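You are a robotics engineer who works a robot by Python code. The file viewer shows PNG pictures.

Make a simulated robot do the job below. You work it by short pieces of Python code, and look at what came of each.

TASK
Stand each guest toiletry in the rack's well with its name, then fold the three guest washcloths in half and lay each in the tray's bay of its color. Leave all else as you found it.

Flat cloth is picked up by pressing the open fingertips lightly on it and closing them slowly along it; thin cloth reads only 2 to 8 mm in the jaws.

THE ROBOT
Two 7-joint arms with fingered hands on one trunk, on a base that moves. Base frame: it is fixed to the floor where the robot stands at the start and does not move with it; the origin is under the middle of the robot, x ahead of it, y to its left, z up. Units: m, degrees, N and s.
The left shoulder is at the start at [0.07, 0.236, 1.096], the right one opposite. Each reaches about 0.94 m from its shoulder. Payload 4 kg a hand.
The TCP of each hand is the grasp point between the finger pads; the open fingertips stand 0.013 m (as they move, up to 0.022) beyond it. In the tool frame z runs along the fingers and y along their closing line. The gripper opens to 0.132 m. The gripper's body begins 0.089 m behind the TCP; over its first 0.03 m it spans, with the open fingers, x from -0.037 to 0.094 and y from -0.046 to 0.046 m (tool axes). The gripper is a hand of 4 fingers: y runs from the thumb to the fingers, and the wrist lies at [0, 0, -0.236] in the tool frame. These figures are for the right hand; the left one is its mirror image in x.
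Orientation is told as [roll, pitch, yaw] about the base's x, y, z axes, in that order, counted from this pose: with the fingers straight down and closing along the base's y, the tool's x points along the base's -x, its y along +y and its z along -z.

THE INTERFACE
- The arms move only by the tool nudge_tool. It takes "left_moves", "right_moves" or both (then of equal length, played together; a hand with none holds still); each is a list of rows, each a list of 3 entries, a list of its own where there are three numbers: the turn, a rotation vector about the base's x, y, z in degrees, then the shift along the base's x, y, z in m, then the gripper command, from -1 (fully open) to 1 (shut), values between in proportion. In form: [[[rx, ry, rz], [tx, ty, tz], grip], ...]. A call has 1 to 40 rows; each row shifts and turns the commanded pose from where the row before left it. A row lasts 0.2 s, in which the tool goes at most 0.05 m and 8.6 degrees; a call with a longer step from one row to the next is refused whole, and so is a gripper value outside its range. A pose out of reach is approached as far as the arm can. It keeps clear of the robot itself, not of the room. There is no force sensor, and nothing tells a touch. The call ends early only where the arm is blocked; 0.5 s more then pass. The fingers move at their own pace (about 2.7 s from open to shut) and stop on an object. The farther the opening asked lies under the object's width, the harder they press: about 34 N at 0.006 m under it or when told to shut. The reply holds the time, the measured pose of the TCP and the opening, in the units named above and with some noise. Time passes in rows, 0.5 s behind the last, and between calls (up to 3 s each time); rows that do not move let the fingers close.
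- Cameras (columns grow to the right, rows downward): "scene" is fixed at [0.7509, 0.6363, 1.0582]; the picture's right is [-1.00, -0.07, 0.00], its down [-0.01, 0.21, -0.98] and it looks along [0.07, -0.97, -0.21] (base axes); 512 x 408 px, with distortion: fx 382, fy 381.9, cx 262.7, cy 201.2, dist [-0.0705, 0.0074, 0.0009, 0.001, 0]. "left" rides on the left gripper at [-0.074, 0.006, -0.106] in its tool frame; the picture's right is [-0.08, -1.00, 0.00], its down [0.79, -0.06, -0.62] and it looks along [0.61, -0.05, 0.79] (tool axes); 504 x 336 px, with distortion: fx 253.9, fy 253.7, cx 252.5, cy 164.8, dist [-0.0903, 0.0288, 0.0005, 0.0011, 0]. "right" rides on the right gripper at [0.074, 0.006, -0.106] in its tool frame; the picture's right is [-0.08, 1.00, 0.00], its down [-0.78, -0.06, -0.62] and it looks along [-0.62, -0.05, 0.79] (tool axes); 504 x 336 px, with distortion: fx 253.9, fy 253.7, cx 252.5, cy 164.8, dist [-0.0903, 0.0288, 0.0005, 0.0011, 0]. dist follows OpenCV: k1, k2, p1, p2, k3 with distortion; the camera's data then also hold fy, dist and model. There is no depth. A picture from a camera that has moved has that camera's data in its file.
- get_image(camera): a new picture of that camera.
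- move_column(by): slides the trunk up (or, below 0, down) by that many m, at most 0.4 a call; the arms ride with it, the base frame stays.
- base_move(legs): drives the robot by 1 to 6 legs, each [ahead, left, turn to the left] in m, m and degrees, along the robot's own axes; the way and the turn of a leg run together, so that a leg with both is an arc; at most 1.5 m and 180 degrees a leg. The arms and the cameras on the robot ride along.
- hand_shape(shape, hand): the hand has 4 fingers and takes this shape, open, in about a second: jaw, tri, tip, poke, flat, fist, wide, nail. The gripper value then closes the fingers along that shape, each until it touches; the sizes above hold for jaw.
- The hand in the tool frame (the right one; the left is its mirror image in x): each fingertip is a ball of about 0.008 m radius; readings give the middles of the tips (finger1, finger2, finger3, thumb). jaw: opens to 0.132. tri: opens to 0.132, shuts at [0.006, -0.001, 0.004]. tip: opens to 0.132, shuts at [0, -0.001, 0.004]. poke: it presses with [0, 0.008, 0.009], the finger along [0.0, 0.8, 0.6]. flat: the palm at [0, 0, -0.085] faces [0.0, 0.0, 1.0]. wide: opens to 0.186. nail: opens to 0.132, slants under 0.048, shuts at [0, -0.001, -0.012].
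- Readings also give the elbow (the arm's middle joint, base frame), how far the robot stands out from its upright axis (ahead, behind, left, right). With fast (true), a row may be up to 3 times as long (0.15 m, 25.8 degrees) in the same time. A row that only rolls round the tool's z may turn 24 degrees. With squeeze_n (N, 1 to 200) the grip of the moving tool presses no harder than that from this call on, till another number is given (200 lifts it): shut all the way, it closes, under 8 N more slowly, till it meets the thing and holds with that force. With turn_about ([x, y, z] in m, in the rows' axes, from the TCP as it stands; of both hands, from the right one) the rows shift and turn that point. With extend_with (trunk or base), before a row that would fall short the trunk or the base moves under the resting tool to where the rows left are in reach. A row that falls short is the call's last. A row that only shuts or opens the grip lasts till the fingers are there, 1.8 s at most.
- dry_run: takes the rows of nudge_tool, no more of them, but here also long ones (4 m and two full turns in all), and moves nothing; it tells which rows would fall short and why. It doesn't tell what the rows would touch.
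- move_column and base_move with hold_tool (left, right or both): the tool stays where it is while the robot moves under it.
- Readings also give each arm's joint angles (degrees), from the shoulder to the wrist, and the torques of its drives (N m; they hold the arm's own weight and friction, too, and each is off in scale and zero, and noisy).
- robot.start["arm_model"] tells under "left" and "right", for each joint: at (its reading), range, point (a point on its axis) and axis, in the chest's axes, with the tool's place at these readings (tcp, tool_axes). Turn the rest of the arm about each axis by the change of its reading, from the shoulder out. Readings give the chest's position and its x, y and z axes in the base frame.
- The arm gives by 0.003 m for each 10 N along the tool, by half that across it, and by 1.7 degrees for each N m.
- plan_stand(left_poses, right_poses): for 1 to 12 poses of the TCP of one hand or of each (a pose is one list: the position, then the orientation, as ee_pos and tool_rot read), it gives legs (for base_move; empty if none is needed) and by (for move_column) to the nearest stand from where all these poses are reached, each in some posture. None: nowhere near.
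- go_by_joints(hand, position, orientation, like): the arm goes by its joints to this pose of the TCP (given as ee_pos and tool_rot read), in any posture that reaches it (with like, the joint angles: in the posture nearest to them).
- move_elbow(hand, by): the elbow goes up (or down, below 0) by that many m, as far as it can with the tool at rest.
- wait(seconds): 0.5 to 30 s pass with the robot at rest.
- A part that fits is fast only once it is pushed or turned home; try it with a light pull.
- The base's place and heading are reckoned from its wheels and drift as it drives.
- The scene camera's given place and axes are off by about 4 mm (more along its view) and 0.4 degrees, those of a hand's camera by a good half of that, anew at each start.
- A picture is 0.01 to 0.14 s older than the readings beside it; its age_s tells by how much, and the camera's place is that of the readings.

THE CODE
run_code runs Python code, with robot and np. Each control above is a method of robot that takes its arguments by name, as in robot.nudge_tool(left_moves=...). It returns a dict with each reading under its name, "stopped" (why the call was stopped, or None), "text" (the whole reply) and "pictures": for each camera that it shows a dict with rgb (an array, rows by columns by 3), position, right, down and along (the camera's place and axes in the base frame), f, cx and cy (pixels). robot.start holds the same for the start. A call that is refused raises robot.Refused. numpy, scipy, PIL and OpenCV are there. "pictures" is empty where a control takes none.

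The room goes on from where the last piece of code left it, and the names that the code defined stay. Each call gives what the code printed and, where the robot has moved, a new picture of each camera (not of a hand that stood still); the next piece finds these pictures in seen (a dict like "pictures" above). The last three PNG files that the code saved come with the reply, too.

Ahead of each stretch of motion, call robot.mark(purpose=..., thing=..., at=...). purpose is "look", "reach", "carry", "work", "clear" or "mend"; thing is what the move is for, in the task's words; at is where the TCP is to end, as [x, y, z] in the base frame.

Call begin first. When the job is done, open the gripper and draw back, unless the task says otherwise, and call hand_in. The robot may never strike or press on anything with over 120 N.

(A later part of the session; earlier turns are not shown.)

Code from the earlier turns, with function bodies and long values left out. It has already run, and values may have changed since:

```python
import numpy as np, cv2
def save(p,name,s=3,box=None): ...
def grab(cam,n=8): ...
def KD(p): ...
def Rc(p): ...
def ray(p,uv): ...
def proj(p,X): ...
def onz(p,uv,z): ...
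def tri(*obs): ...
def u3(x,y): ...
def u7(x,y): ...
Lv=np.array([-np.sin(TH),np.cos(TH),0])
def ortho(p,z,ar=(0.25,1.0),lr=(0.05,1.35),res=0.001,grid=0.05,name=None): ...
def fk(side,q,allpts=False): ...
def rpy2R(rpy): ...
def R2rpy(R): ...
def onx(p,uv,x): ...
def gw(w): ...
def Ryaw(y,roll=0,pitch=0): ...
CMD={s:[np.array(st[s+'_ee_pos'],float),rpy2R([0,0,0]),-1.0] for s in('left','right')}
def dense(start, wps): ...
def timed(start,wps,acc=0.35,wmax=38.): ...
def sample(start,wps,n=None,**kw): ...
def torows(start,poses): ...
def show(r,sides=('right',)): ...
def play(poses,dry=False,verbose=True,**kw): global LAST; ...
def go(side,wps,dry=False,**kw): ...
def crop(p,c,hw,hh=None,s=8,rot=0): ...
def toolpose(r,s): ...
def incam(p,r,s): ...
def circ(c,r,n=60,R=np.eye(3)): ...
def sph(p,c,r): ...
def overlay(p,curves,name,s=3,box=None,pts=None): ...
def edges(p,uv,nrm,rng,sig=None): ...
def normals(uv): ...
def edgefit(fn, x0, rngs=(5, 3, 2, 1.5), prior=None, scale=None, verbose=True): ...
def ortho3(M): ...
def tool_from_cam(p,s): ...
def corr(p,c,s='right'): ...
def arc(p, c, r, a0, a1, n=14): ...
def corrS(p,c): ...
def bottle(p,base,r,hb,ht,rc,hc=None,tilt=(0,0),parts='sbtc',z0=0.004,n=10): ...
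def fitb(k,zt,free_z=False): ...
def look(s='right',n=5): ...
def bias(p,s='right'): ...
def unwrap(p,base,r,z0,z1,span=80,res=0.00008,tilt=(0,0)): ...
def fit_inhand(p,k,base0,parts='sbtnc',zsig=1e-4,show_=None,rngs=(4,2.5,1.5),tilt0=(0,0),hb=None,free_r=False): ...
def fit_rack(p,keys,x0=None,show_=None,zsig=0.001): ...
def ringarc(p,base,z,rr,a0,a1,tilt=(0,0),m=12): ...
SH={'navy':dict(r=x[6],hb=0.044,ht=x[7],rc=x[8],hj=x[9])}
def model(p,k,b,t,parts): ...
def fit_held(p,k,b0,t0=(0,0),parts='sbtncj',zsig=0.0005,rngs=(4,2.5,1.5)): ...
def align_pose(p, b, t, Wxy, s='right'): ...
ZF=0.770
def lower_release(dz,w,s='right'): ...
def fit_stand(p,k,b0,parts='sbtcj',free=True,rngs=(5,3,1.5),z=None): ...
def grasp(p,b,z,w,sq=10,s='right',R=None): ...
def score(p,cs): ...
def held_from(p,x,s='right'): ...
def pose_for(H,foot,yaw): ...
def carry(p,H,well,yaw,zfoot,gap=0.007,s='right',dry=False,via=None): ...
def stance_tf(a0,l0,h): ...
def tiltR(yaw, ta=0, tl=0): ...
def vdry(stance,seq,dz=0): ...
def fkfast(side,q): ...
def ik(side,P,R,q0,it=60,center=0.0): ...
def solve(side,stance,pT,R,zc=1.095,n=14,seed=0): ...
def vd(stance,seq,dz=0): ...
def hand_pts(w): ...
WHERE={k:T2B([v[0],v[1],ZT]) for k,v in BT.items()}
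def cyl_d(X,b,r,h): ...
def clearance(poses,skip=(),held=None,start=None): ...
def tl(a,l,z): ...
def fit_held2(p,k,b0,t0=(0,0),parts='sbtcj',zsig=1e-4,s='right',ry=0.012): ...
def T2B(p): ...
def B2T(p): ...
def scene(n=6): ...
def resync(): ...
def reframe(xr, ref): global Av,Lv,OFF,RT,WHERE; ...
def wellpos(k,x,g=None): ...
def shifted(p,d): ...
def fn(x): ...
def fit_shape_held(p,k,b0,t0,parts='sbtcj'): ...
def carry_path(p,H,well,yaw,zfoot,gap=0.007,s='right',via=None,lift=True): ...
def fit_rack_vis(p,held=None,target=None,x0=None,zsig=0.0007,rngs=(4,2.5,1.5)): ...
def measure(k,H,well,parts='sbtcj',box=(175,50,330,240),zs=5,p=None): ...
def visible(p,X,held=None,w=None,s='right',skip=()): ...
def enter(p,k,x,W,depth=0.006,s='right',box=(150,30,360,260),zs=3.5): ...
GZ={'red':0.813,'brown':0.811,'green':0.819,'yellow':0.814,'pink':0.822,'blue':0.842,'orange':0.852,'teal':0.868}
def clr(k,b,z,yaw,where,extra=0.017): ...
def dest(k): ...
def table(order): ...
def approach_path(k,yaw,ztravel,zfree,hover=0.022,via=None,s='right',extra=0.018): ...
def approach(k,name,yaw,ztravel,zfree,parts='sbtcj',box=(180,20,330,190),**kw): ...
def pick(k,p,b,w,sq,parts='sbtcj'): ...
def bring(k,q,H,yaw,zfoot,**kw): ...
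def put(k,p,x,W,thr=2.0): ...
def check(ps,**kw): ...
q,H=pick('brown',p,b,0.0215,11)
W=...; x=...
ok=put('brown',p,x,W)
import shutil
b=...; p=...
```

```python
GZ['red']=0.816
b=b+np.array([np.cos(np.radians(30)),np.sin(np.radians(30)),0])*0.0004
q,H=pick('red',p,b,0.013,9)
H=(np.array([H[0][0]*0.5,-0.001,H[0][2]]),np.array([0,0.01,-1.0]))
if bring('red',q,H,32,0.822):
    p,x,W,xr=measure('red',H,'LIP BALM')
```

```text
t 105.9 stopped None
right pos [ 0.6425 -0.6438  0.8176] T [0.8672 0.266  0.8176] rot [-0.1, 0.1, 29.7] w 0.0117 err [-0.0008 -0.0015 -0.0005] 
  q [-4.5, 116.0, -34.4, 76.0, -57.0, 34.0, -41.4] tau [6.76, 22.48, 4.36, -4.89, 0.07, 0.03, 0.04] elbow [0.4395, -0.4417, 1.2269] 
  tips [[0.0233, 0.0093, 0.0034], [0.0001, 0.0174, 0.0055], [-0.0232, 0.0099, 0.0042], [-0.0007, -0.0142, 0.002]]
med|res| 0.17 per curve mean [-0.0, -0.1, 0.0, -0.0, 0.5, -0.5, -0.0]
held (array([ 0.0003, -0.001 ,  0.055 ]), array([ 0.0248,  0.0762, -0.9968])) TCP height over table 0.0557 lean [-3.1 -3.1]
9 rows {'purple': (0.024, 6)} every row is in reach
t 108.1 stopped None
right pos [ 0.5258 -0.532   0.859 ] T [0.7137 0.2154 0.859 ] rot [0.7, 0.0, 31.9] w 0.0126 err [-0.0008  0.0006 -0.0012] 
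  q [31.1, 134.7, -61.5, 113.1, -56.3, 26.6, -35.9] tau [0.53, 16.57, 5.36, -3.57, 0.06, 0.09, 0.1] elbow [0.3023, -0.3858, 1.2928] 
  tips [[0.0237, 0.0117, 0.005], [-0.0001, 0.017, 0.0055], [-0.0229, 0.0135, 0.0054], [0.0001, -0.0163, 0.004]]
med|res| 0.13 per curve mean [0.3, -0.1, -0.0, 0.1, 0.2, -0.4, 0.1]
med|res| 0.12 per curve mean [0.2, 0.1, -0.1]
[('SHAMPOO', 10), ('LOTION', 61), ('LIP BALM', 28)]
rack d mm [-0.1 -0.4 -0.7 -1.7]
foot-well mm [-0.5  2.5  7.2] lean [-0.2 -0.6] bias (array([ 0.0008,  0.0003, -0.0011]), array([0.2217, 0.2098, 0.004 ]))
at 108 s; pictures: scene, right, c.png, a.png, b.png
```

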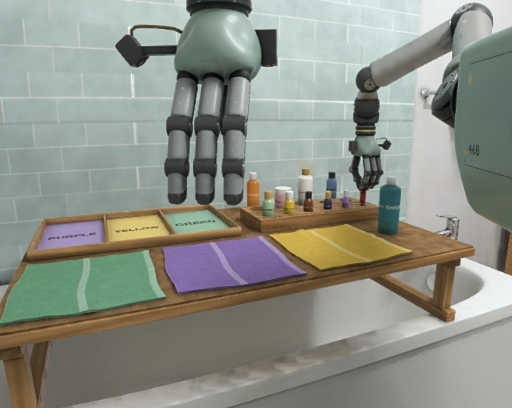

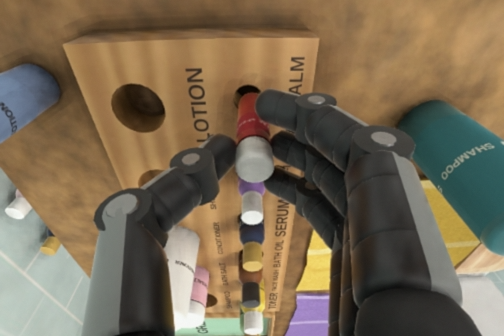

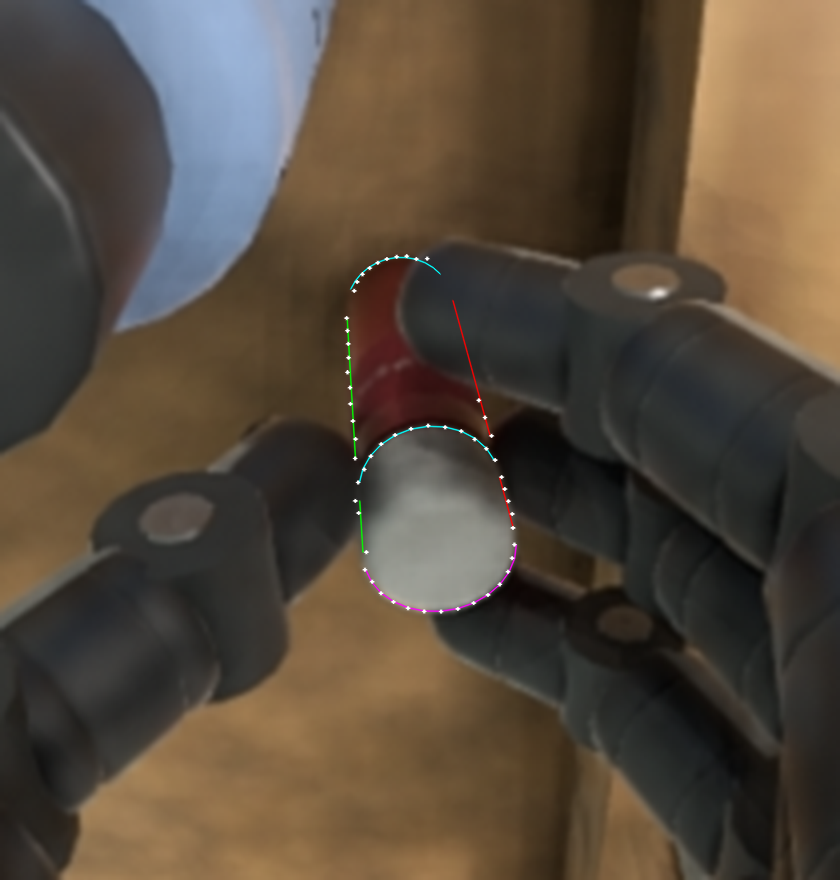

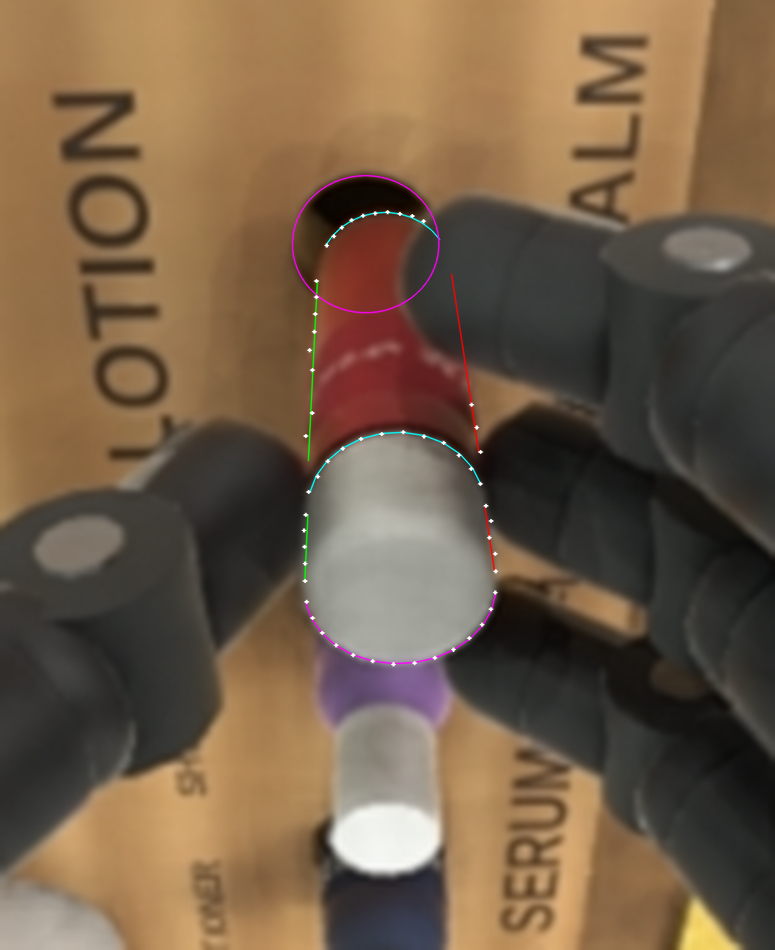

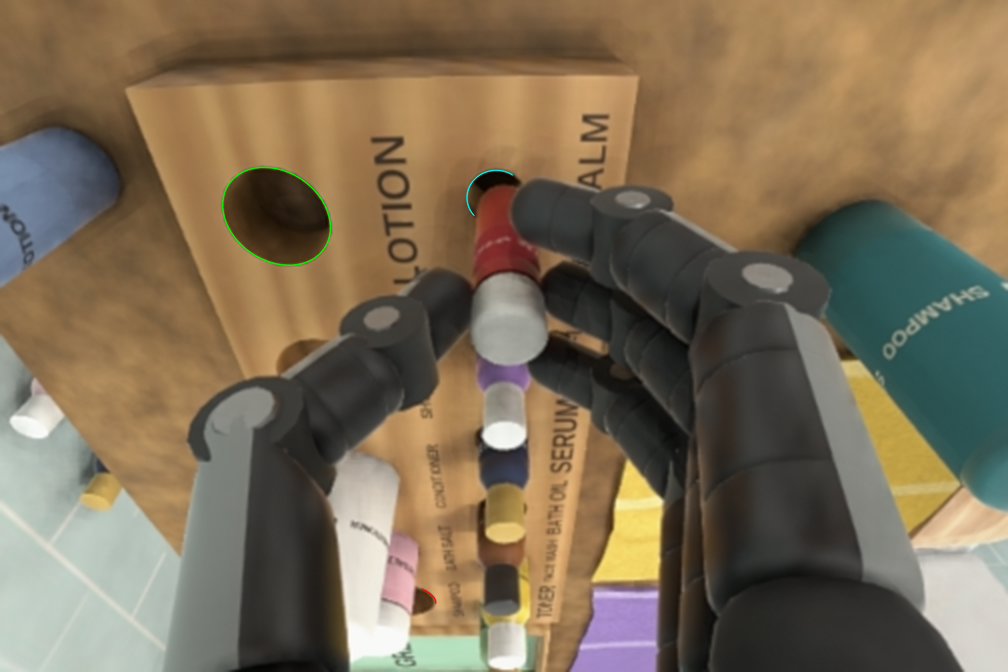

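```python
ok=put('red',p,x,W);print(ok)
shutil.copy('a.png','c.png')
if ok:
    SH['blue']=dict(r=0.0182,hb=0.08,ht=0.1129,rc=0.0115,hj=0.094)
    p,b=approach('blue','lotion',28,0.915,0.862)
```

```text
med|res| 0.17 per curve mean [0.3, 0.0, 0.0, 0.3, -0.3, 0.1]
cap moved px [-0.1 -0.3] foot-well mm [-2.  -0.8 -4.8] lean [ 0.5 -1.3] tau [0.68, 16.06, 5.17, -3.77, 0.1, -0.05, 0.04] bias (array([-0.0012, -0.0004,  0.0001]), array([ 0.1581,  0.2536, -0.0247]))
t 111.7 stopped None
right pos [ 0.5274 -0.5349  0.8273] T [0.717  0.2155 0.8273] rot [0.9, 0.4, 31.9] w 0.0326 err [-0.0003  0.0003  0.0008] 
  q [30.6, 131.0, -64.3, 112.2, -54.3, 23.2, -35.3] tau [0.42, 16.57, 4.99, -3.61, 0.04, 0.01, 0.07] elbow [0.3125, -0.3988, 1.2808] 
  tips [[0.0228, 0.0239, 0.0055], [-0.0002, 0.0253, 0.0045], [-0.0229, 0.0239, 0.0046], [0.0001, -0.0264, 0.0042]]
True
10 rows {'blue': (0.0217, 10), 'red': (0.0047, 2)} every row is in reach
t 114.1 stopped None
right pos [ 0.6028 -0.6941  0.9008] T [0.893  0.2073 0.9008] rot [0.1, 0.0, 28.0] w 0.0533 err [-0.003  -0.0013  0.0009] 
  q [-7.1, 121.7, -38.5, 62.9, -61.4, 48.4, -52.4] tau [6.89, 22.74, 2.78, -5.83, 0.18, -0.06, 0.1] elbow [0.4505, -0.4264, 1.2556] 
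  tips [[0.0238, 0.035, 0.0049], [0.0, 0.0351, 0.0062], [-0.0224, 0.035, 0.0053], [-0.0002, -0.0361, 0.0034]]
med|res| 0.09 per curve mean [0.1, -0.2, 0.2, 0.0, 0.1, 0.1, -0.1]
found [0.8914 0.2104 0.762 ] was [0.8932 0.2106 0.762 ] {'r': 0.0182, 'hb': 0.08, 'ht': 0.1128, 'rc': 0.0115, 'hj': 0.0934} bias (array([-0.0029, -0.0014,  0.0007]), array([0.258 , 0.1441, 0.2286]))
at 114 s; pictures: scene, right, c.png, a.png
```

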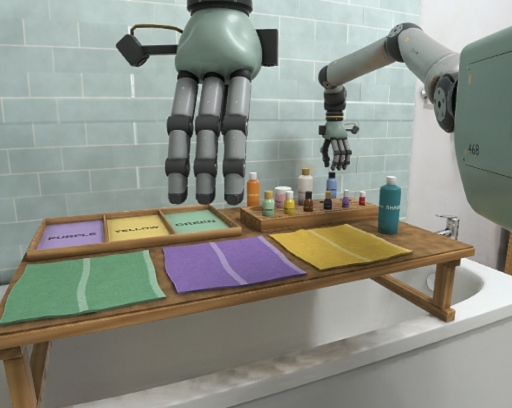

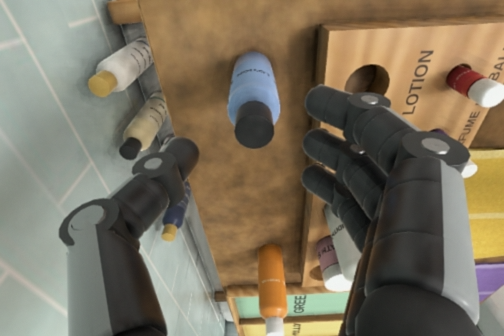

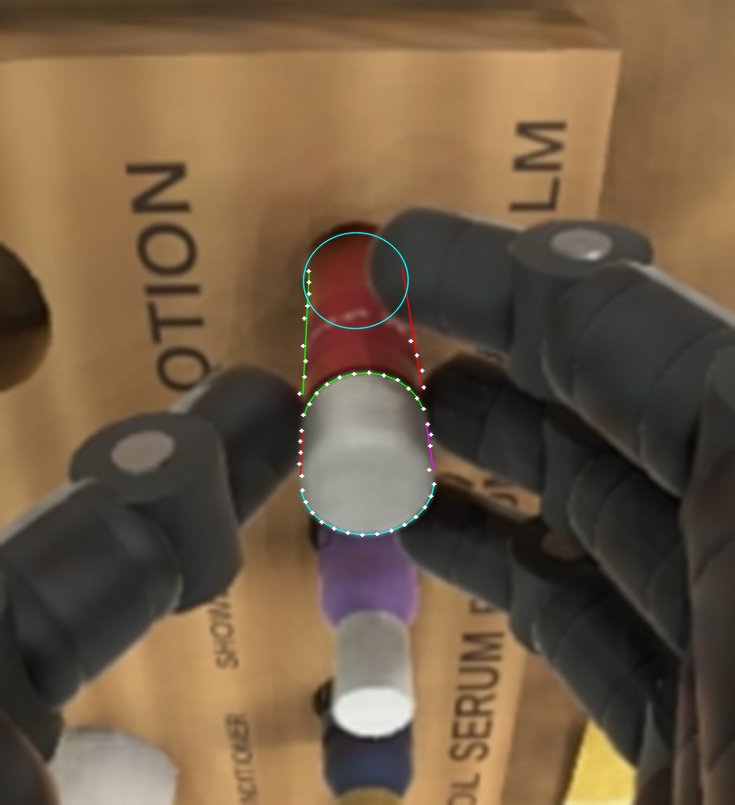

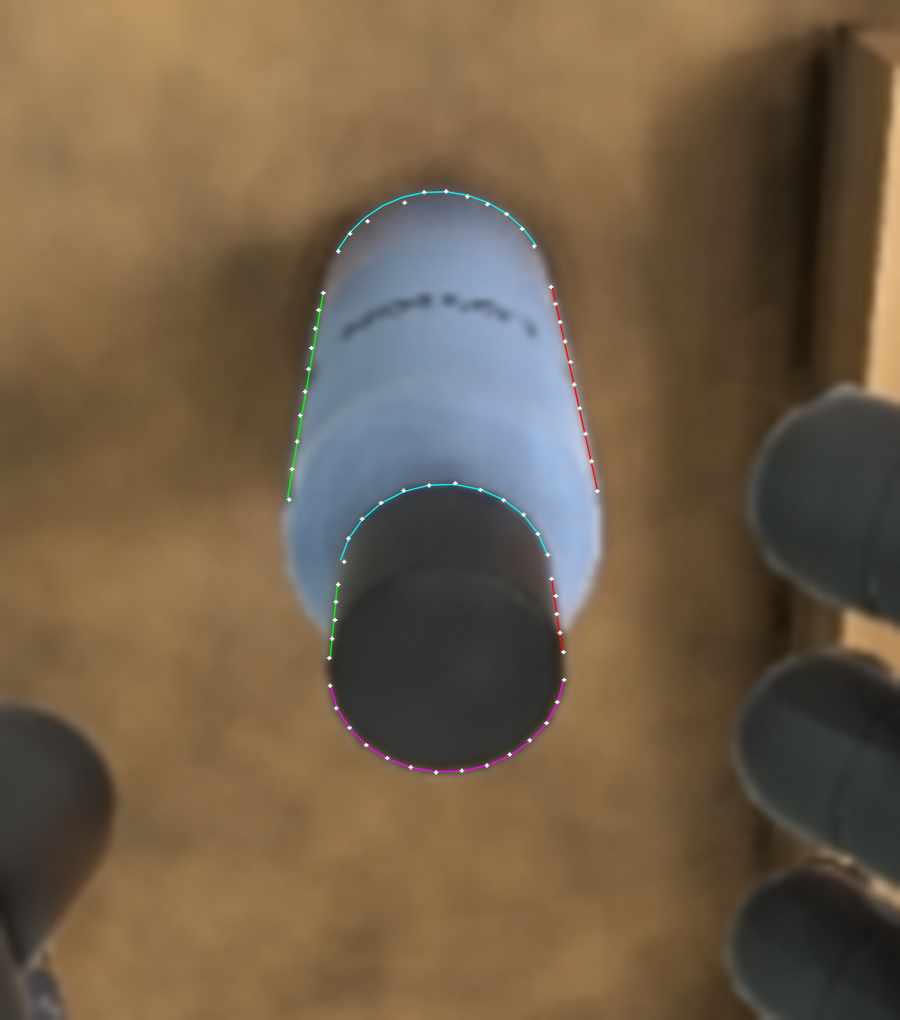

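```python
q,H=pick('blue',p,b,0.030,16)
H=(H[0],np.array([H[1][0]*0.5,H[1][1]*0.55,-1.0]))
if bring('blue',q,H,28,0.82):
    p,x,W,xr=measure('blue',H,'LOTION',box=(160,40,350,250),zs=4.5)
```

```text
t 116.9 stopped None
right pos [ 0.6073 -0.6892  0.8408] T [0.8907 0.2136 0.8408] rot [0.0, 0.2, 28.1] w 0.0299 err [-0.0003  0.0006 -0.0005] 
  q [-5.4, 116.2, -38.3, 65.8, -58.4, 41.2, -49.1] tau [5.95, 23.12, 3.52, -5.66, 0.07, 0.05, 0.05] elbow [0.4421, -0.4419, 1.2259] 
  tips [[0.0233, 0.0178, 0.0028], [0.0002, 0.027, 0.0058], [-0.0237, 0.0172, 0.0031], [0.0008, -0.0211, 0.0023]]
med|res| 0.21 per curve mean [0.1, -0.3, 0.1, -0.1, -0.1, -0.5, -0.0]
held (array([ 0.0023, -0.0011,  0.0783]), array([-0.0019,  0.0601, -0.9982])) TCP height over table 0.0795 lean [-2.8 -1.4]
7 rows {} every row is in reach
t 118.8 stopped None
right pos [ 0.571  -0.6013  0.8824] T [0.7961 0.2228 0.8824] rot [1.5, -0.2, 27.7] w 0.0297 err [-0.0007  0.0004 -0.0005] 
  q [19.6, 126.3, -50.4, 91.7, -63.4, 34.4, -41.2] tau [2.99, 20.47, 5.05, -4.96, 0.13, 0.1, 0.02] elbow [0.3598, -0.4131, 1.2748] 
  tips [[0.023, 0.0225, 0.0056], [0.0001, 0.0248, 0.0058], [-0.0235, 0.0215, 0.0046], [0.0004, -0.0248, 0.0044]]
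med|res| 0.2 per curve mean [-0.2, 0.1, -0.1, 0.2, -0.8, -0.4, 0.2]
med|res| 0.11 per curve mean [0.0]
[('LOTION', 30)]
rack d mm [ 0.2 -1.4  0.2 -0. ]
foot-well mm [5.2 1.  6.5] lean [ 1.7 -2.2] bias (array([ 0.001 , -0.0011,  0.0003]), array([-0.0409, -0.0617, -0.1155]))
at 119 s; pictures: scene, right, c.png, a.png, b.png
```

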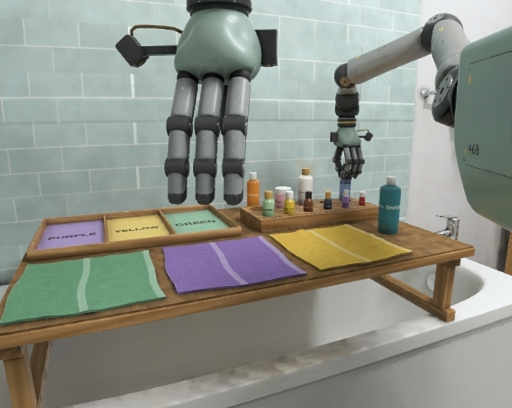

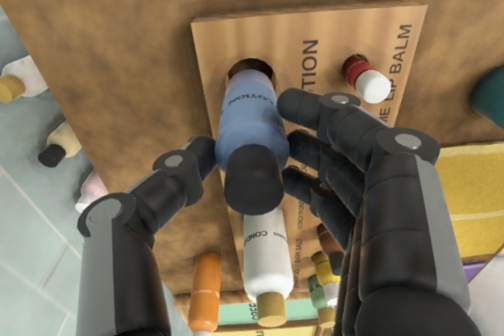

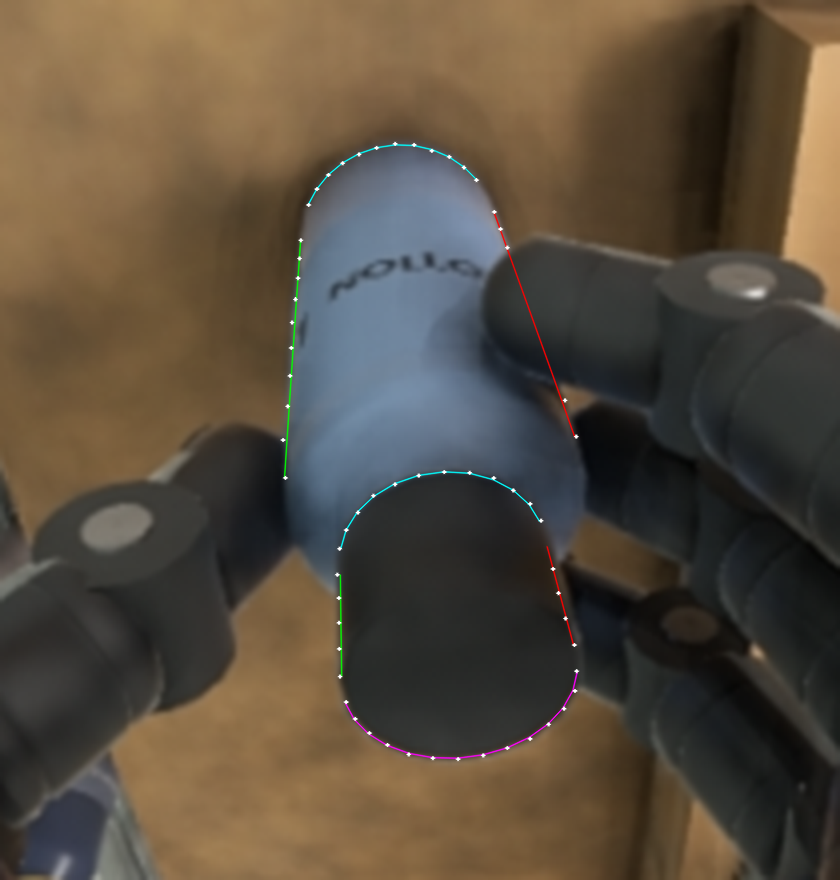

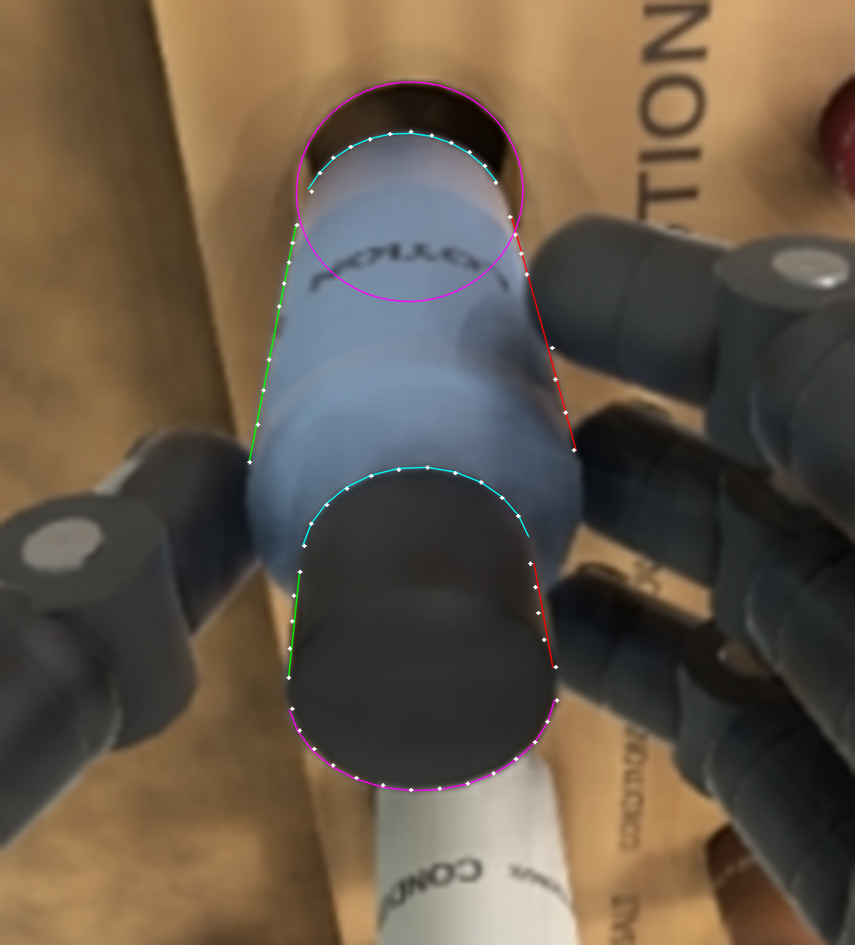

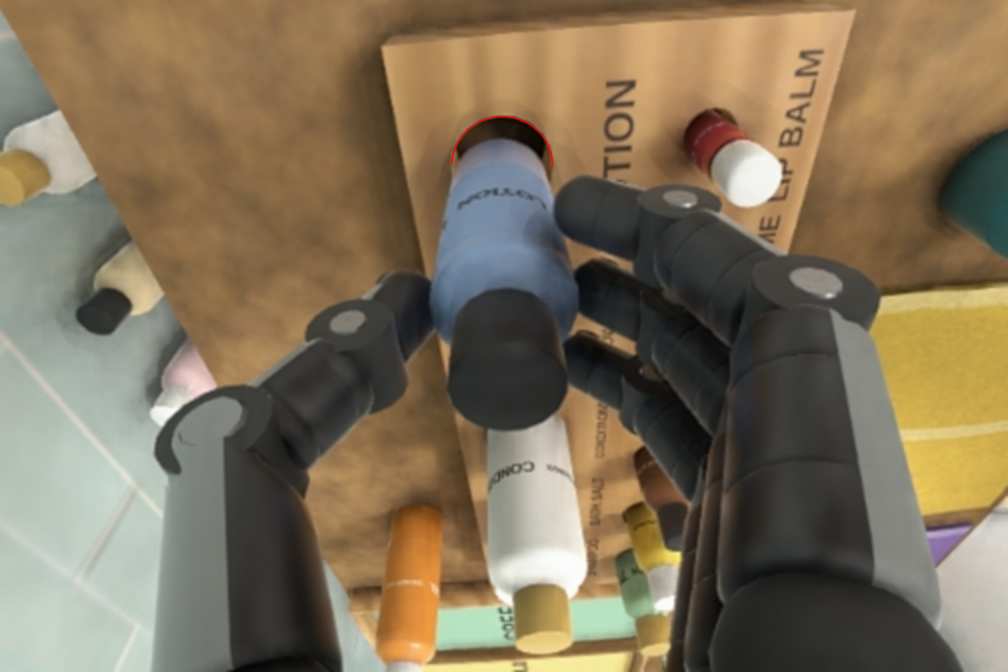

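```python
x_old=x.copy();H=held_from(p,x)
p,x,W,xr=measure('blue',H,'LOTION',box=(160,40,350,250),zs=4.5)
S=scene(8);overlay(S,model(S,'blue',x[:3],x[3:],'sb')+[circ(W,0.019)],'c.png',16,(320,165,380,215));
```

```text
med|res| 0.18 per curve mean [-0.2, 0.1, -0.0, 0.1, -0.7, -0.4, 0.1]
med|res| 0.11 per curve mean [0.0]
[('LOTION', 30)]
rack d mm [ 0.1 -1.4  0.1 -0. ]
foot-well mm [5.2 1.  6.3] lean [ 1.6 -2.1] bias (array([ 0.001 , -0.0011,  0.0003]), array([-0.0409, -0.0617, -0.1155]))
at 119 s; pictures: a.png, b.png, c.png
```

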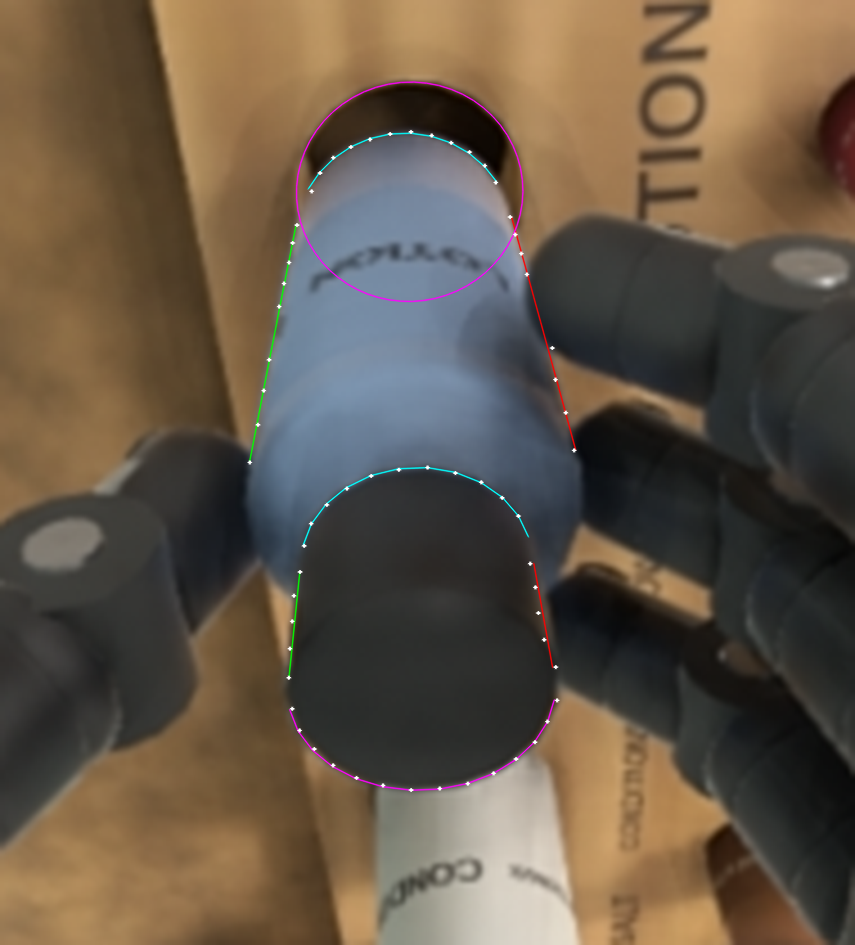

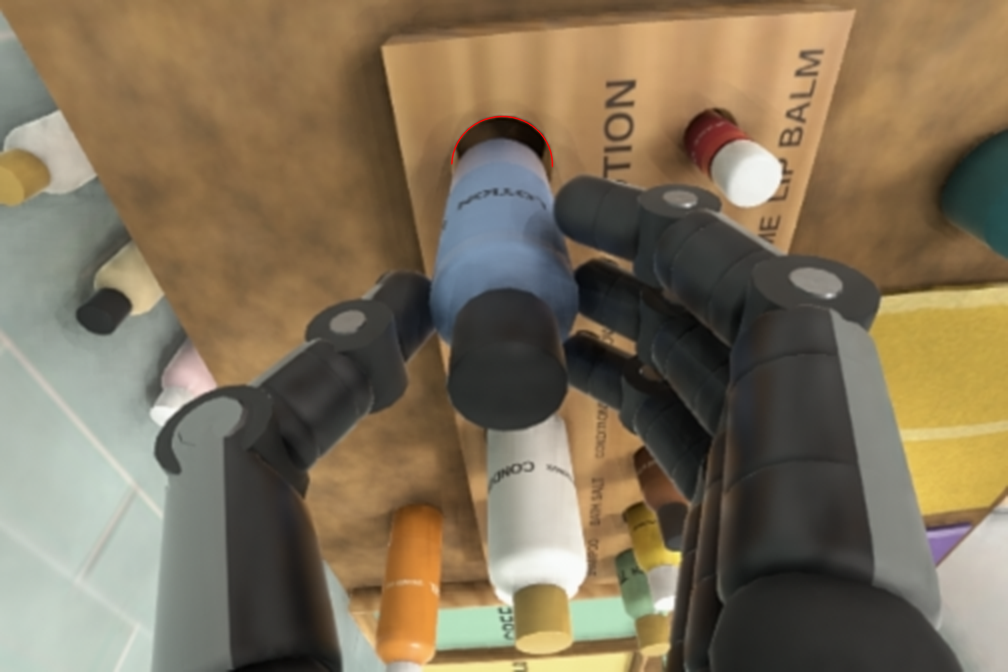

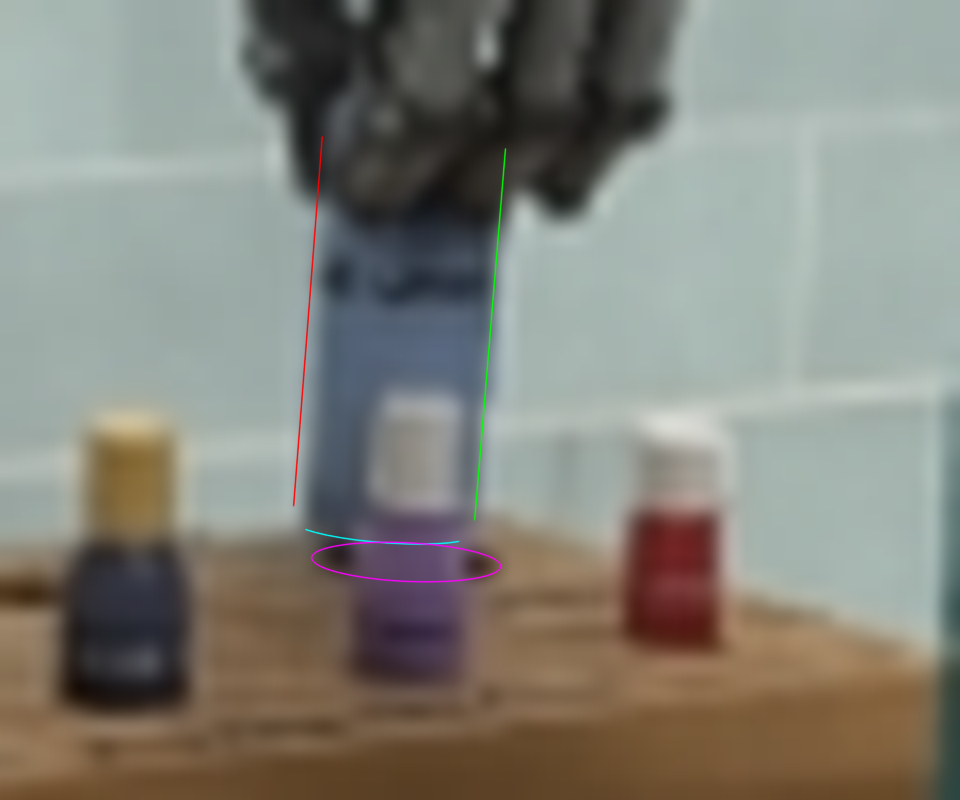

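```python
x[0]-=0.0003
ok=put('blue',p,x,W);print(ok)
shutil.copy('a.png','c.png')
if ok:
    SH['orange']=dict(r=0.0201,hb=0.095,ht=0.130,rc=0.0113,hj=0.111)
    p,b=approach('orange','shower gel',28,0.935,0.895,via=[(0.88,0.35)],box=(170,10,340,190))
```

```text
med|res| 0.3 per curve mean [0.1, -0.1, 0.3, -0.0, -0.1, 0.3]
cap moved px [-1.8 -3.2] foot-well mm [-2.2  1.3 -6.6] lean [ 1.5 -2.3] tau [3.84, 20.45, 5.08, -4.78, -0.01, 0.06, 0.01] bias (array([-0.0014, -0.0002, -0.0003]), array([ 0.245 , -0.1966, -0.2592]))
False
at 121 s; pictures: scene, right, a.png, c.png
```

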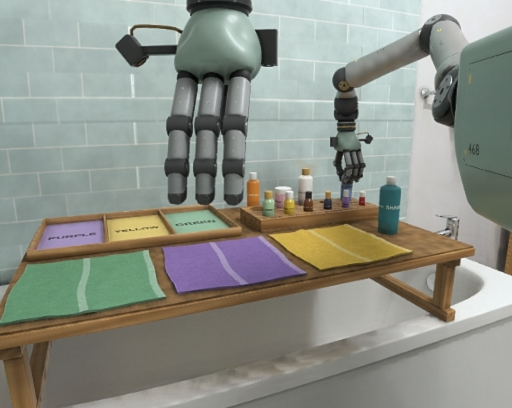

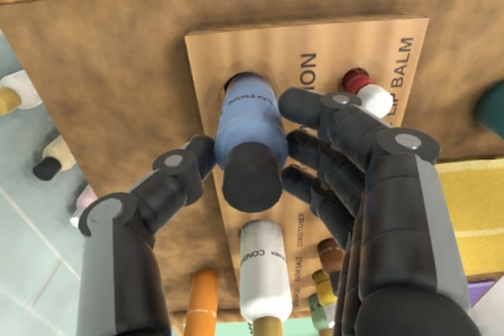

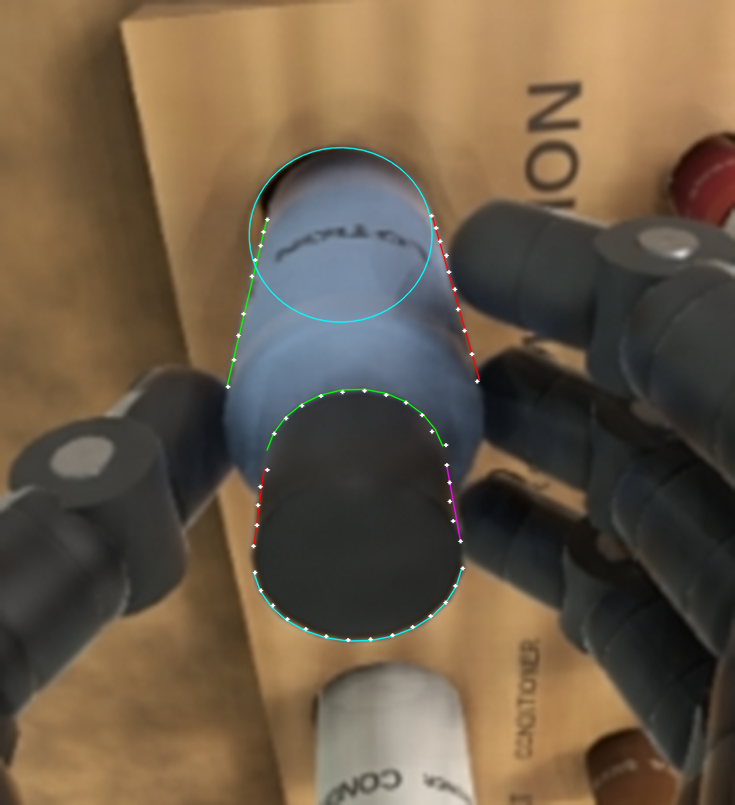

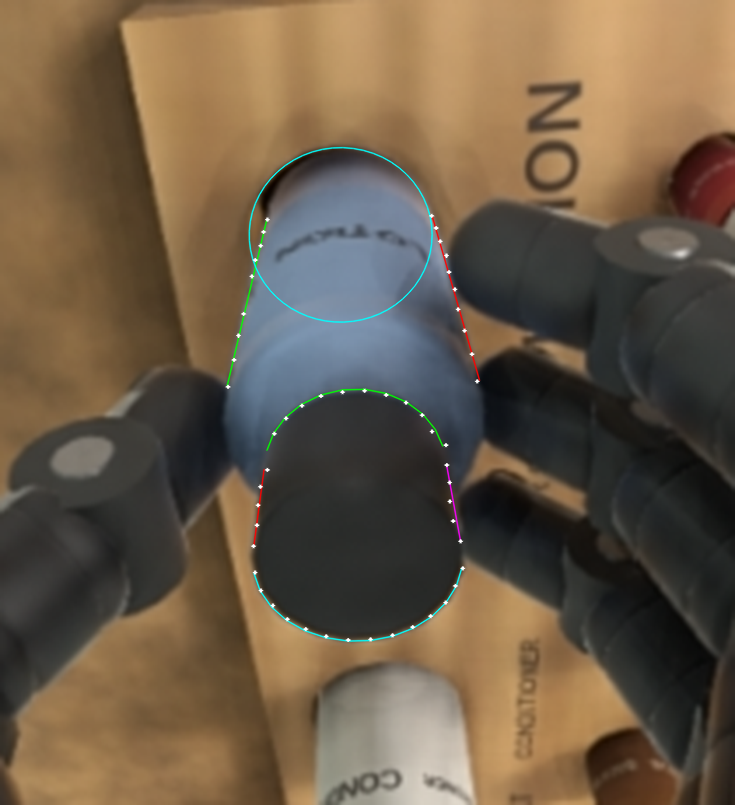

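```python
ps=sample(CMD['right'],[dict(p=CMD['right'][0]+Lv*0.0025+[0,0,-0.008],v=0.04,b=0.004),dict(p=CMD['right'][0]+Lv*0.003+[0,0,-0.020],v=0.04)])
ps+=[[ps[-1][0],ps[-1][1],ps[-1][2]],[ps[-1][0],ps[-1][1],gw(0.051)]]
r=play({'right':ps});WHERE['blue']=dest('blue')
q=look(n=4);save(q,'c.png',2)
SH['orange']=dict(r=0.0201,hb=0.095,ht=0.130,rc=0.0113,hj=0.111)
y,pts=fit_held2(q,'blue',WHERE['blue'],parts='stcj',zsig=0.01,ry=0.005);print('lotion foot',y[:3]-WHERE['blue'],np.degrees(y[3:]))
if abs(y[2]-ZF)<0.005:
    p,b=approach('orange','shower gel',28,0.935,0.897,via=[(0.885,0.33)],box=(170,10,340,190))
```

```text
t 122.7 stopped None
right pos [ 0.5714 -0.6006  0.8504] T [0.7957 0.2235 0.8504] rot [1.5, 2.3, 27.7] w 0.05 err [-0.001  -0.0015 -0.0001] 
  q [18.6, 123.7, -51.3, 93.3, -62.0, 29.6, -38.6] tau [3.5, 19.78, 5.02, -4.26, -0.03, -0.01, 0.05] elbow [0.3692, -0.4224, 1.2681] 
  tips [[0.0229, 0.0328, 0.0045], [0.0008, 0.0327, 0.005], [-0.0231, 0.0335, 0.0047], [0.0, -0.0347, 0.0045]]
med|res| 0.18 per curve mean [0.1, 0.0, 0.0, 0.6, -0.5, 0.1]
lotion foot [0.0001 0.0011 0.0008] [ 0.2851 -0.6381]
14 rows {'orange': (0.0234, 14), 'blue': (0.006, 2)} every row is in reach
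t 126.0 stopped None
right pos [ 0.865  -0.5459  0.9156] T [0.8852 0.5084 0.9156] rot [0.2, 0.1, 27.5] w 0.0573 err [ 0.0003  0.0014 -0.0014] 
  q [-45.0, 137.9, 0.7, 56.5, -58.7, 55.6, -24.2] tau [17.17, 13.02, 2.1, -6.98, 0.17, 0.11, 0.1] elbow [0.6092, -0.3559, 1.2554] 
  tips [[0.0231, 0.0373, 0.005], [0.0004, 0.0375, 0.0054], [-0.0227, 0.0373, 0.0052], [0.0002, -0.0378, 0.004]]
med|res| 0.2 per curve mean [0.1, -0.2, 1.4, 0.1, 0.2, -0.3, 0.0]
found [0.885  0.5079 0.762 ] was [0.8863 0.5075 0.762 ] {'r': 0.02, 'hb': 0.095, 'ht': 0.1298, 'rc': 0.0117, 'hj': 0.1115} bias (array([-0.0003,  0.0032, -0.0022]), array([ 0.2679,  0.2227, -0.1586]))
at 126 s; pictures: scene, right, c.png, a.png
```

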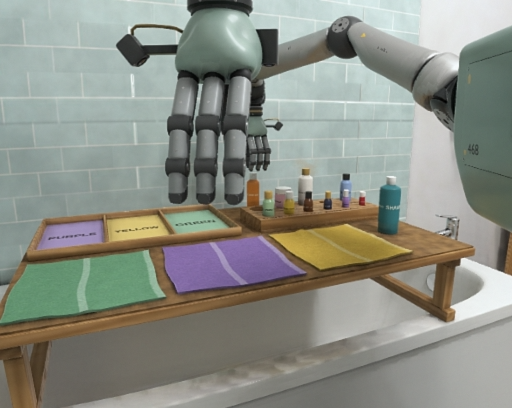

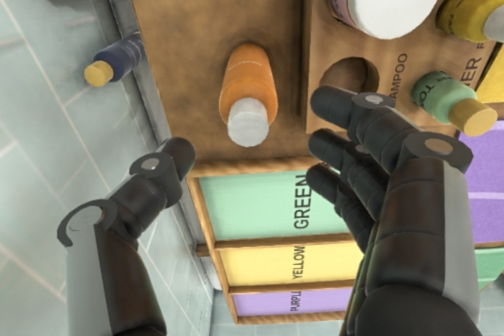

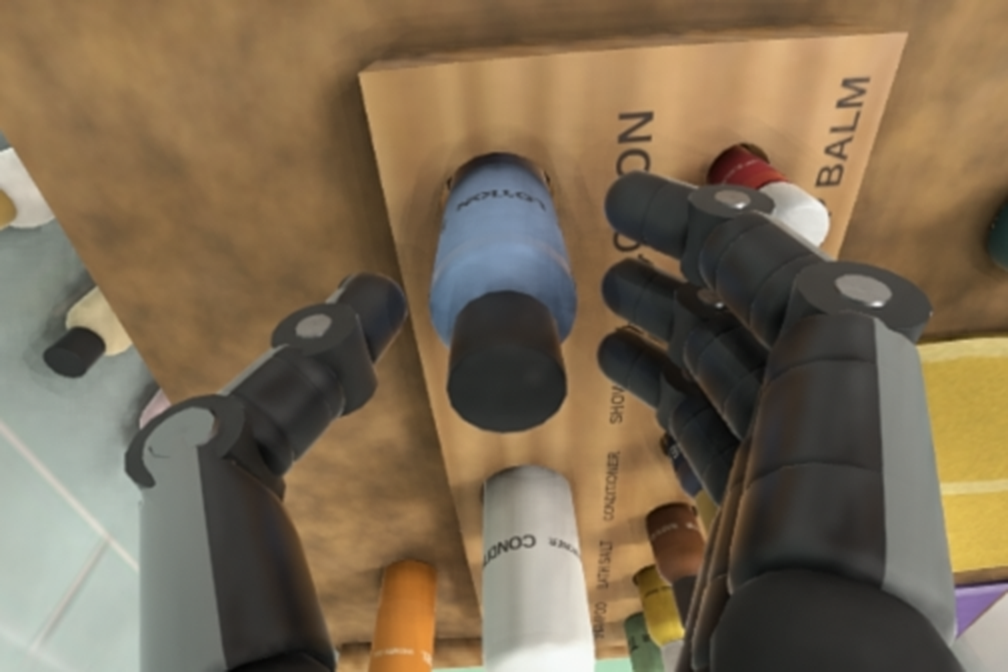

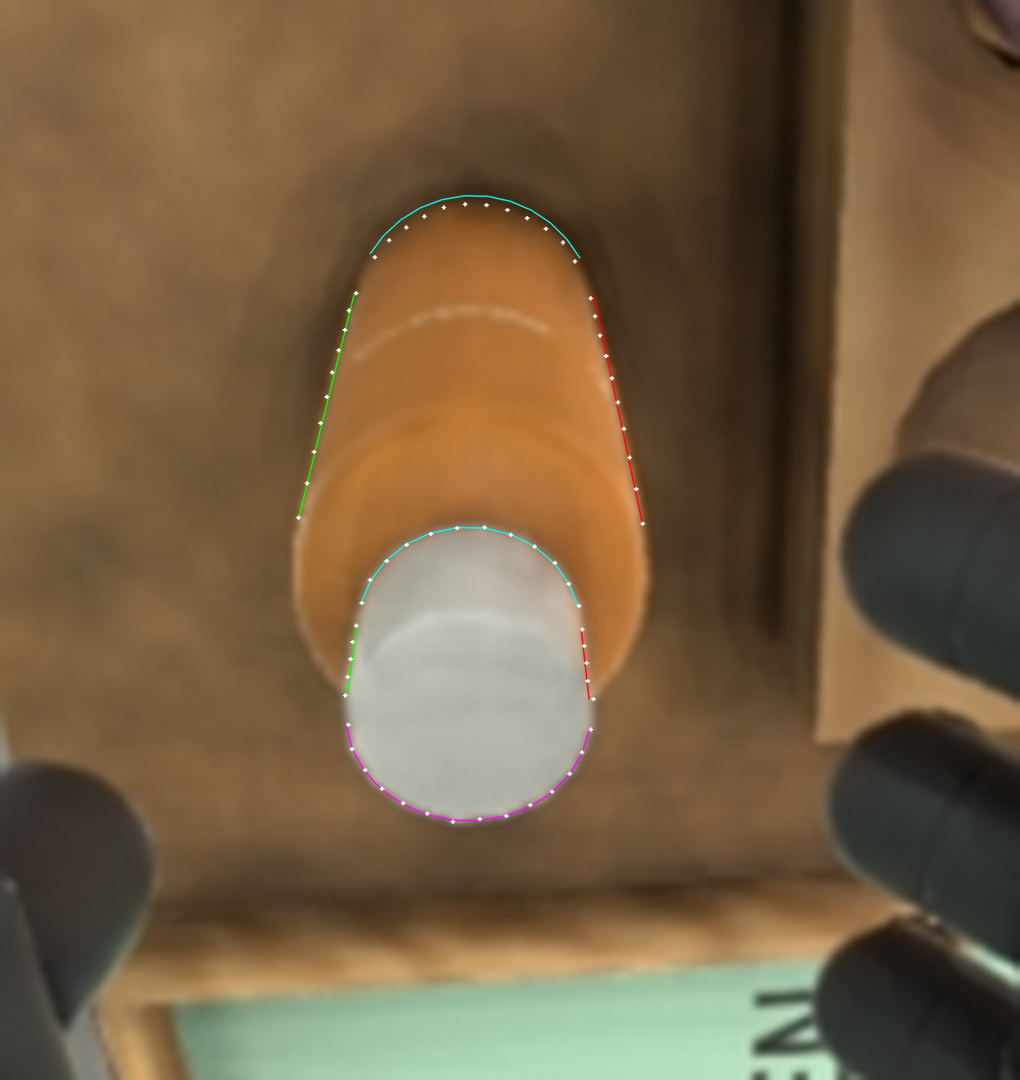

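```python
RO=p
GZ['orange']=0.855;SH['orange'].update(ht=0.1305,hj=0.112)
q,H=pick('orange',p,b+Lv*0.0005,0.02,20)
if bring('orange',q,H,32,0.83,via=[(0.88,0.31)]):
    p,x,W,xr=measure('orange',H,'SHOWER GEL',box=(160,30,350,250),zs=4.5)
```

```text
t 128.9 stopped None
right pos [ 0.865  -0.5489  0.8568] T [0.8878 0.507  0.8568] rot [0.2, 0.1, 27.5] w 0.0297 err [-0.0002  0.0001 -0.0004] 
  q [-49.5, 133.9, 4.4, 58.5, -54.2, 49.6, -20.6] tau [17.82, 11.95, 2.31, -6.7, 0.09, -0.03, 0.09] elbow [0.6102, -0.3724, 1.2302] 
  tips [[0.0228, 0.0145, 0.0017], [0.0002, 0.0294, 0.0061], [-0.0233, 0.019, 0.004], [-0.0005, -0.0225, 0.0027]]
med|res| 0.24 per curve mean [0.2, -0.2, 0.1, 0.1, 0.7, -0.6, 0.1]
held (array([-0.0023, -0.0011,  0.0949]), array([ 0.0084,  0.0595, -0.9982])) TCP height over table 0.0951 lean [-2.5 -1.7]
12 rows {} every row is in reach
t 131.8 stopped None
right pos [ 0.6357 -0.5706  0.8993] T [0.7993 0.2943 0.8993] rot [3.3, 0.8, 31.8] w 0.0297 err [-0.0024 -0.0002 -0.0001] 
  q [6.0, 125.8, -34.3, 89.9, -66.2, 37.6, -38.9] tau [6.73, 20.81, 5.4, -4.97, -0.07, 0.11, 0.07] elbow [0.4107, -0.4118, 1.2843] 
  tips [[0.0228, 0.013, 0.0022], [0.0002, 0.0294, 0.0061], [-0.0233, 0.019, 0.004], [-0.0005, -0.0225, 0.0027]]
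med|res| 0.24 per curve mean [0.0, -0.2, 0.0, -0.1, 0.7, -0.4, 0.0]
med|res| 0.11 per curve mean [0.0]
[('SHOWER GEL', 22)]
rack d mm [ 0.8 -1.2 -0.1 -0. ]
foot-well mm [ 0.4 -0.8  8. ] lean [0.4 0.1] bias (array([-0.0007, -0.0023,  0.0006]), array([-0.0535,  0.2148, -0.005 ]))
at 132 s; pictures: scene, right, c.png, a.png, b.png
```

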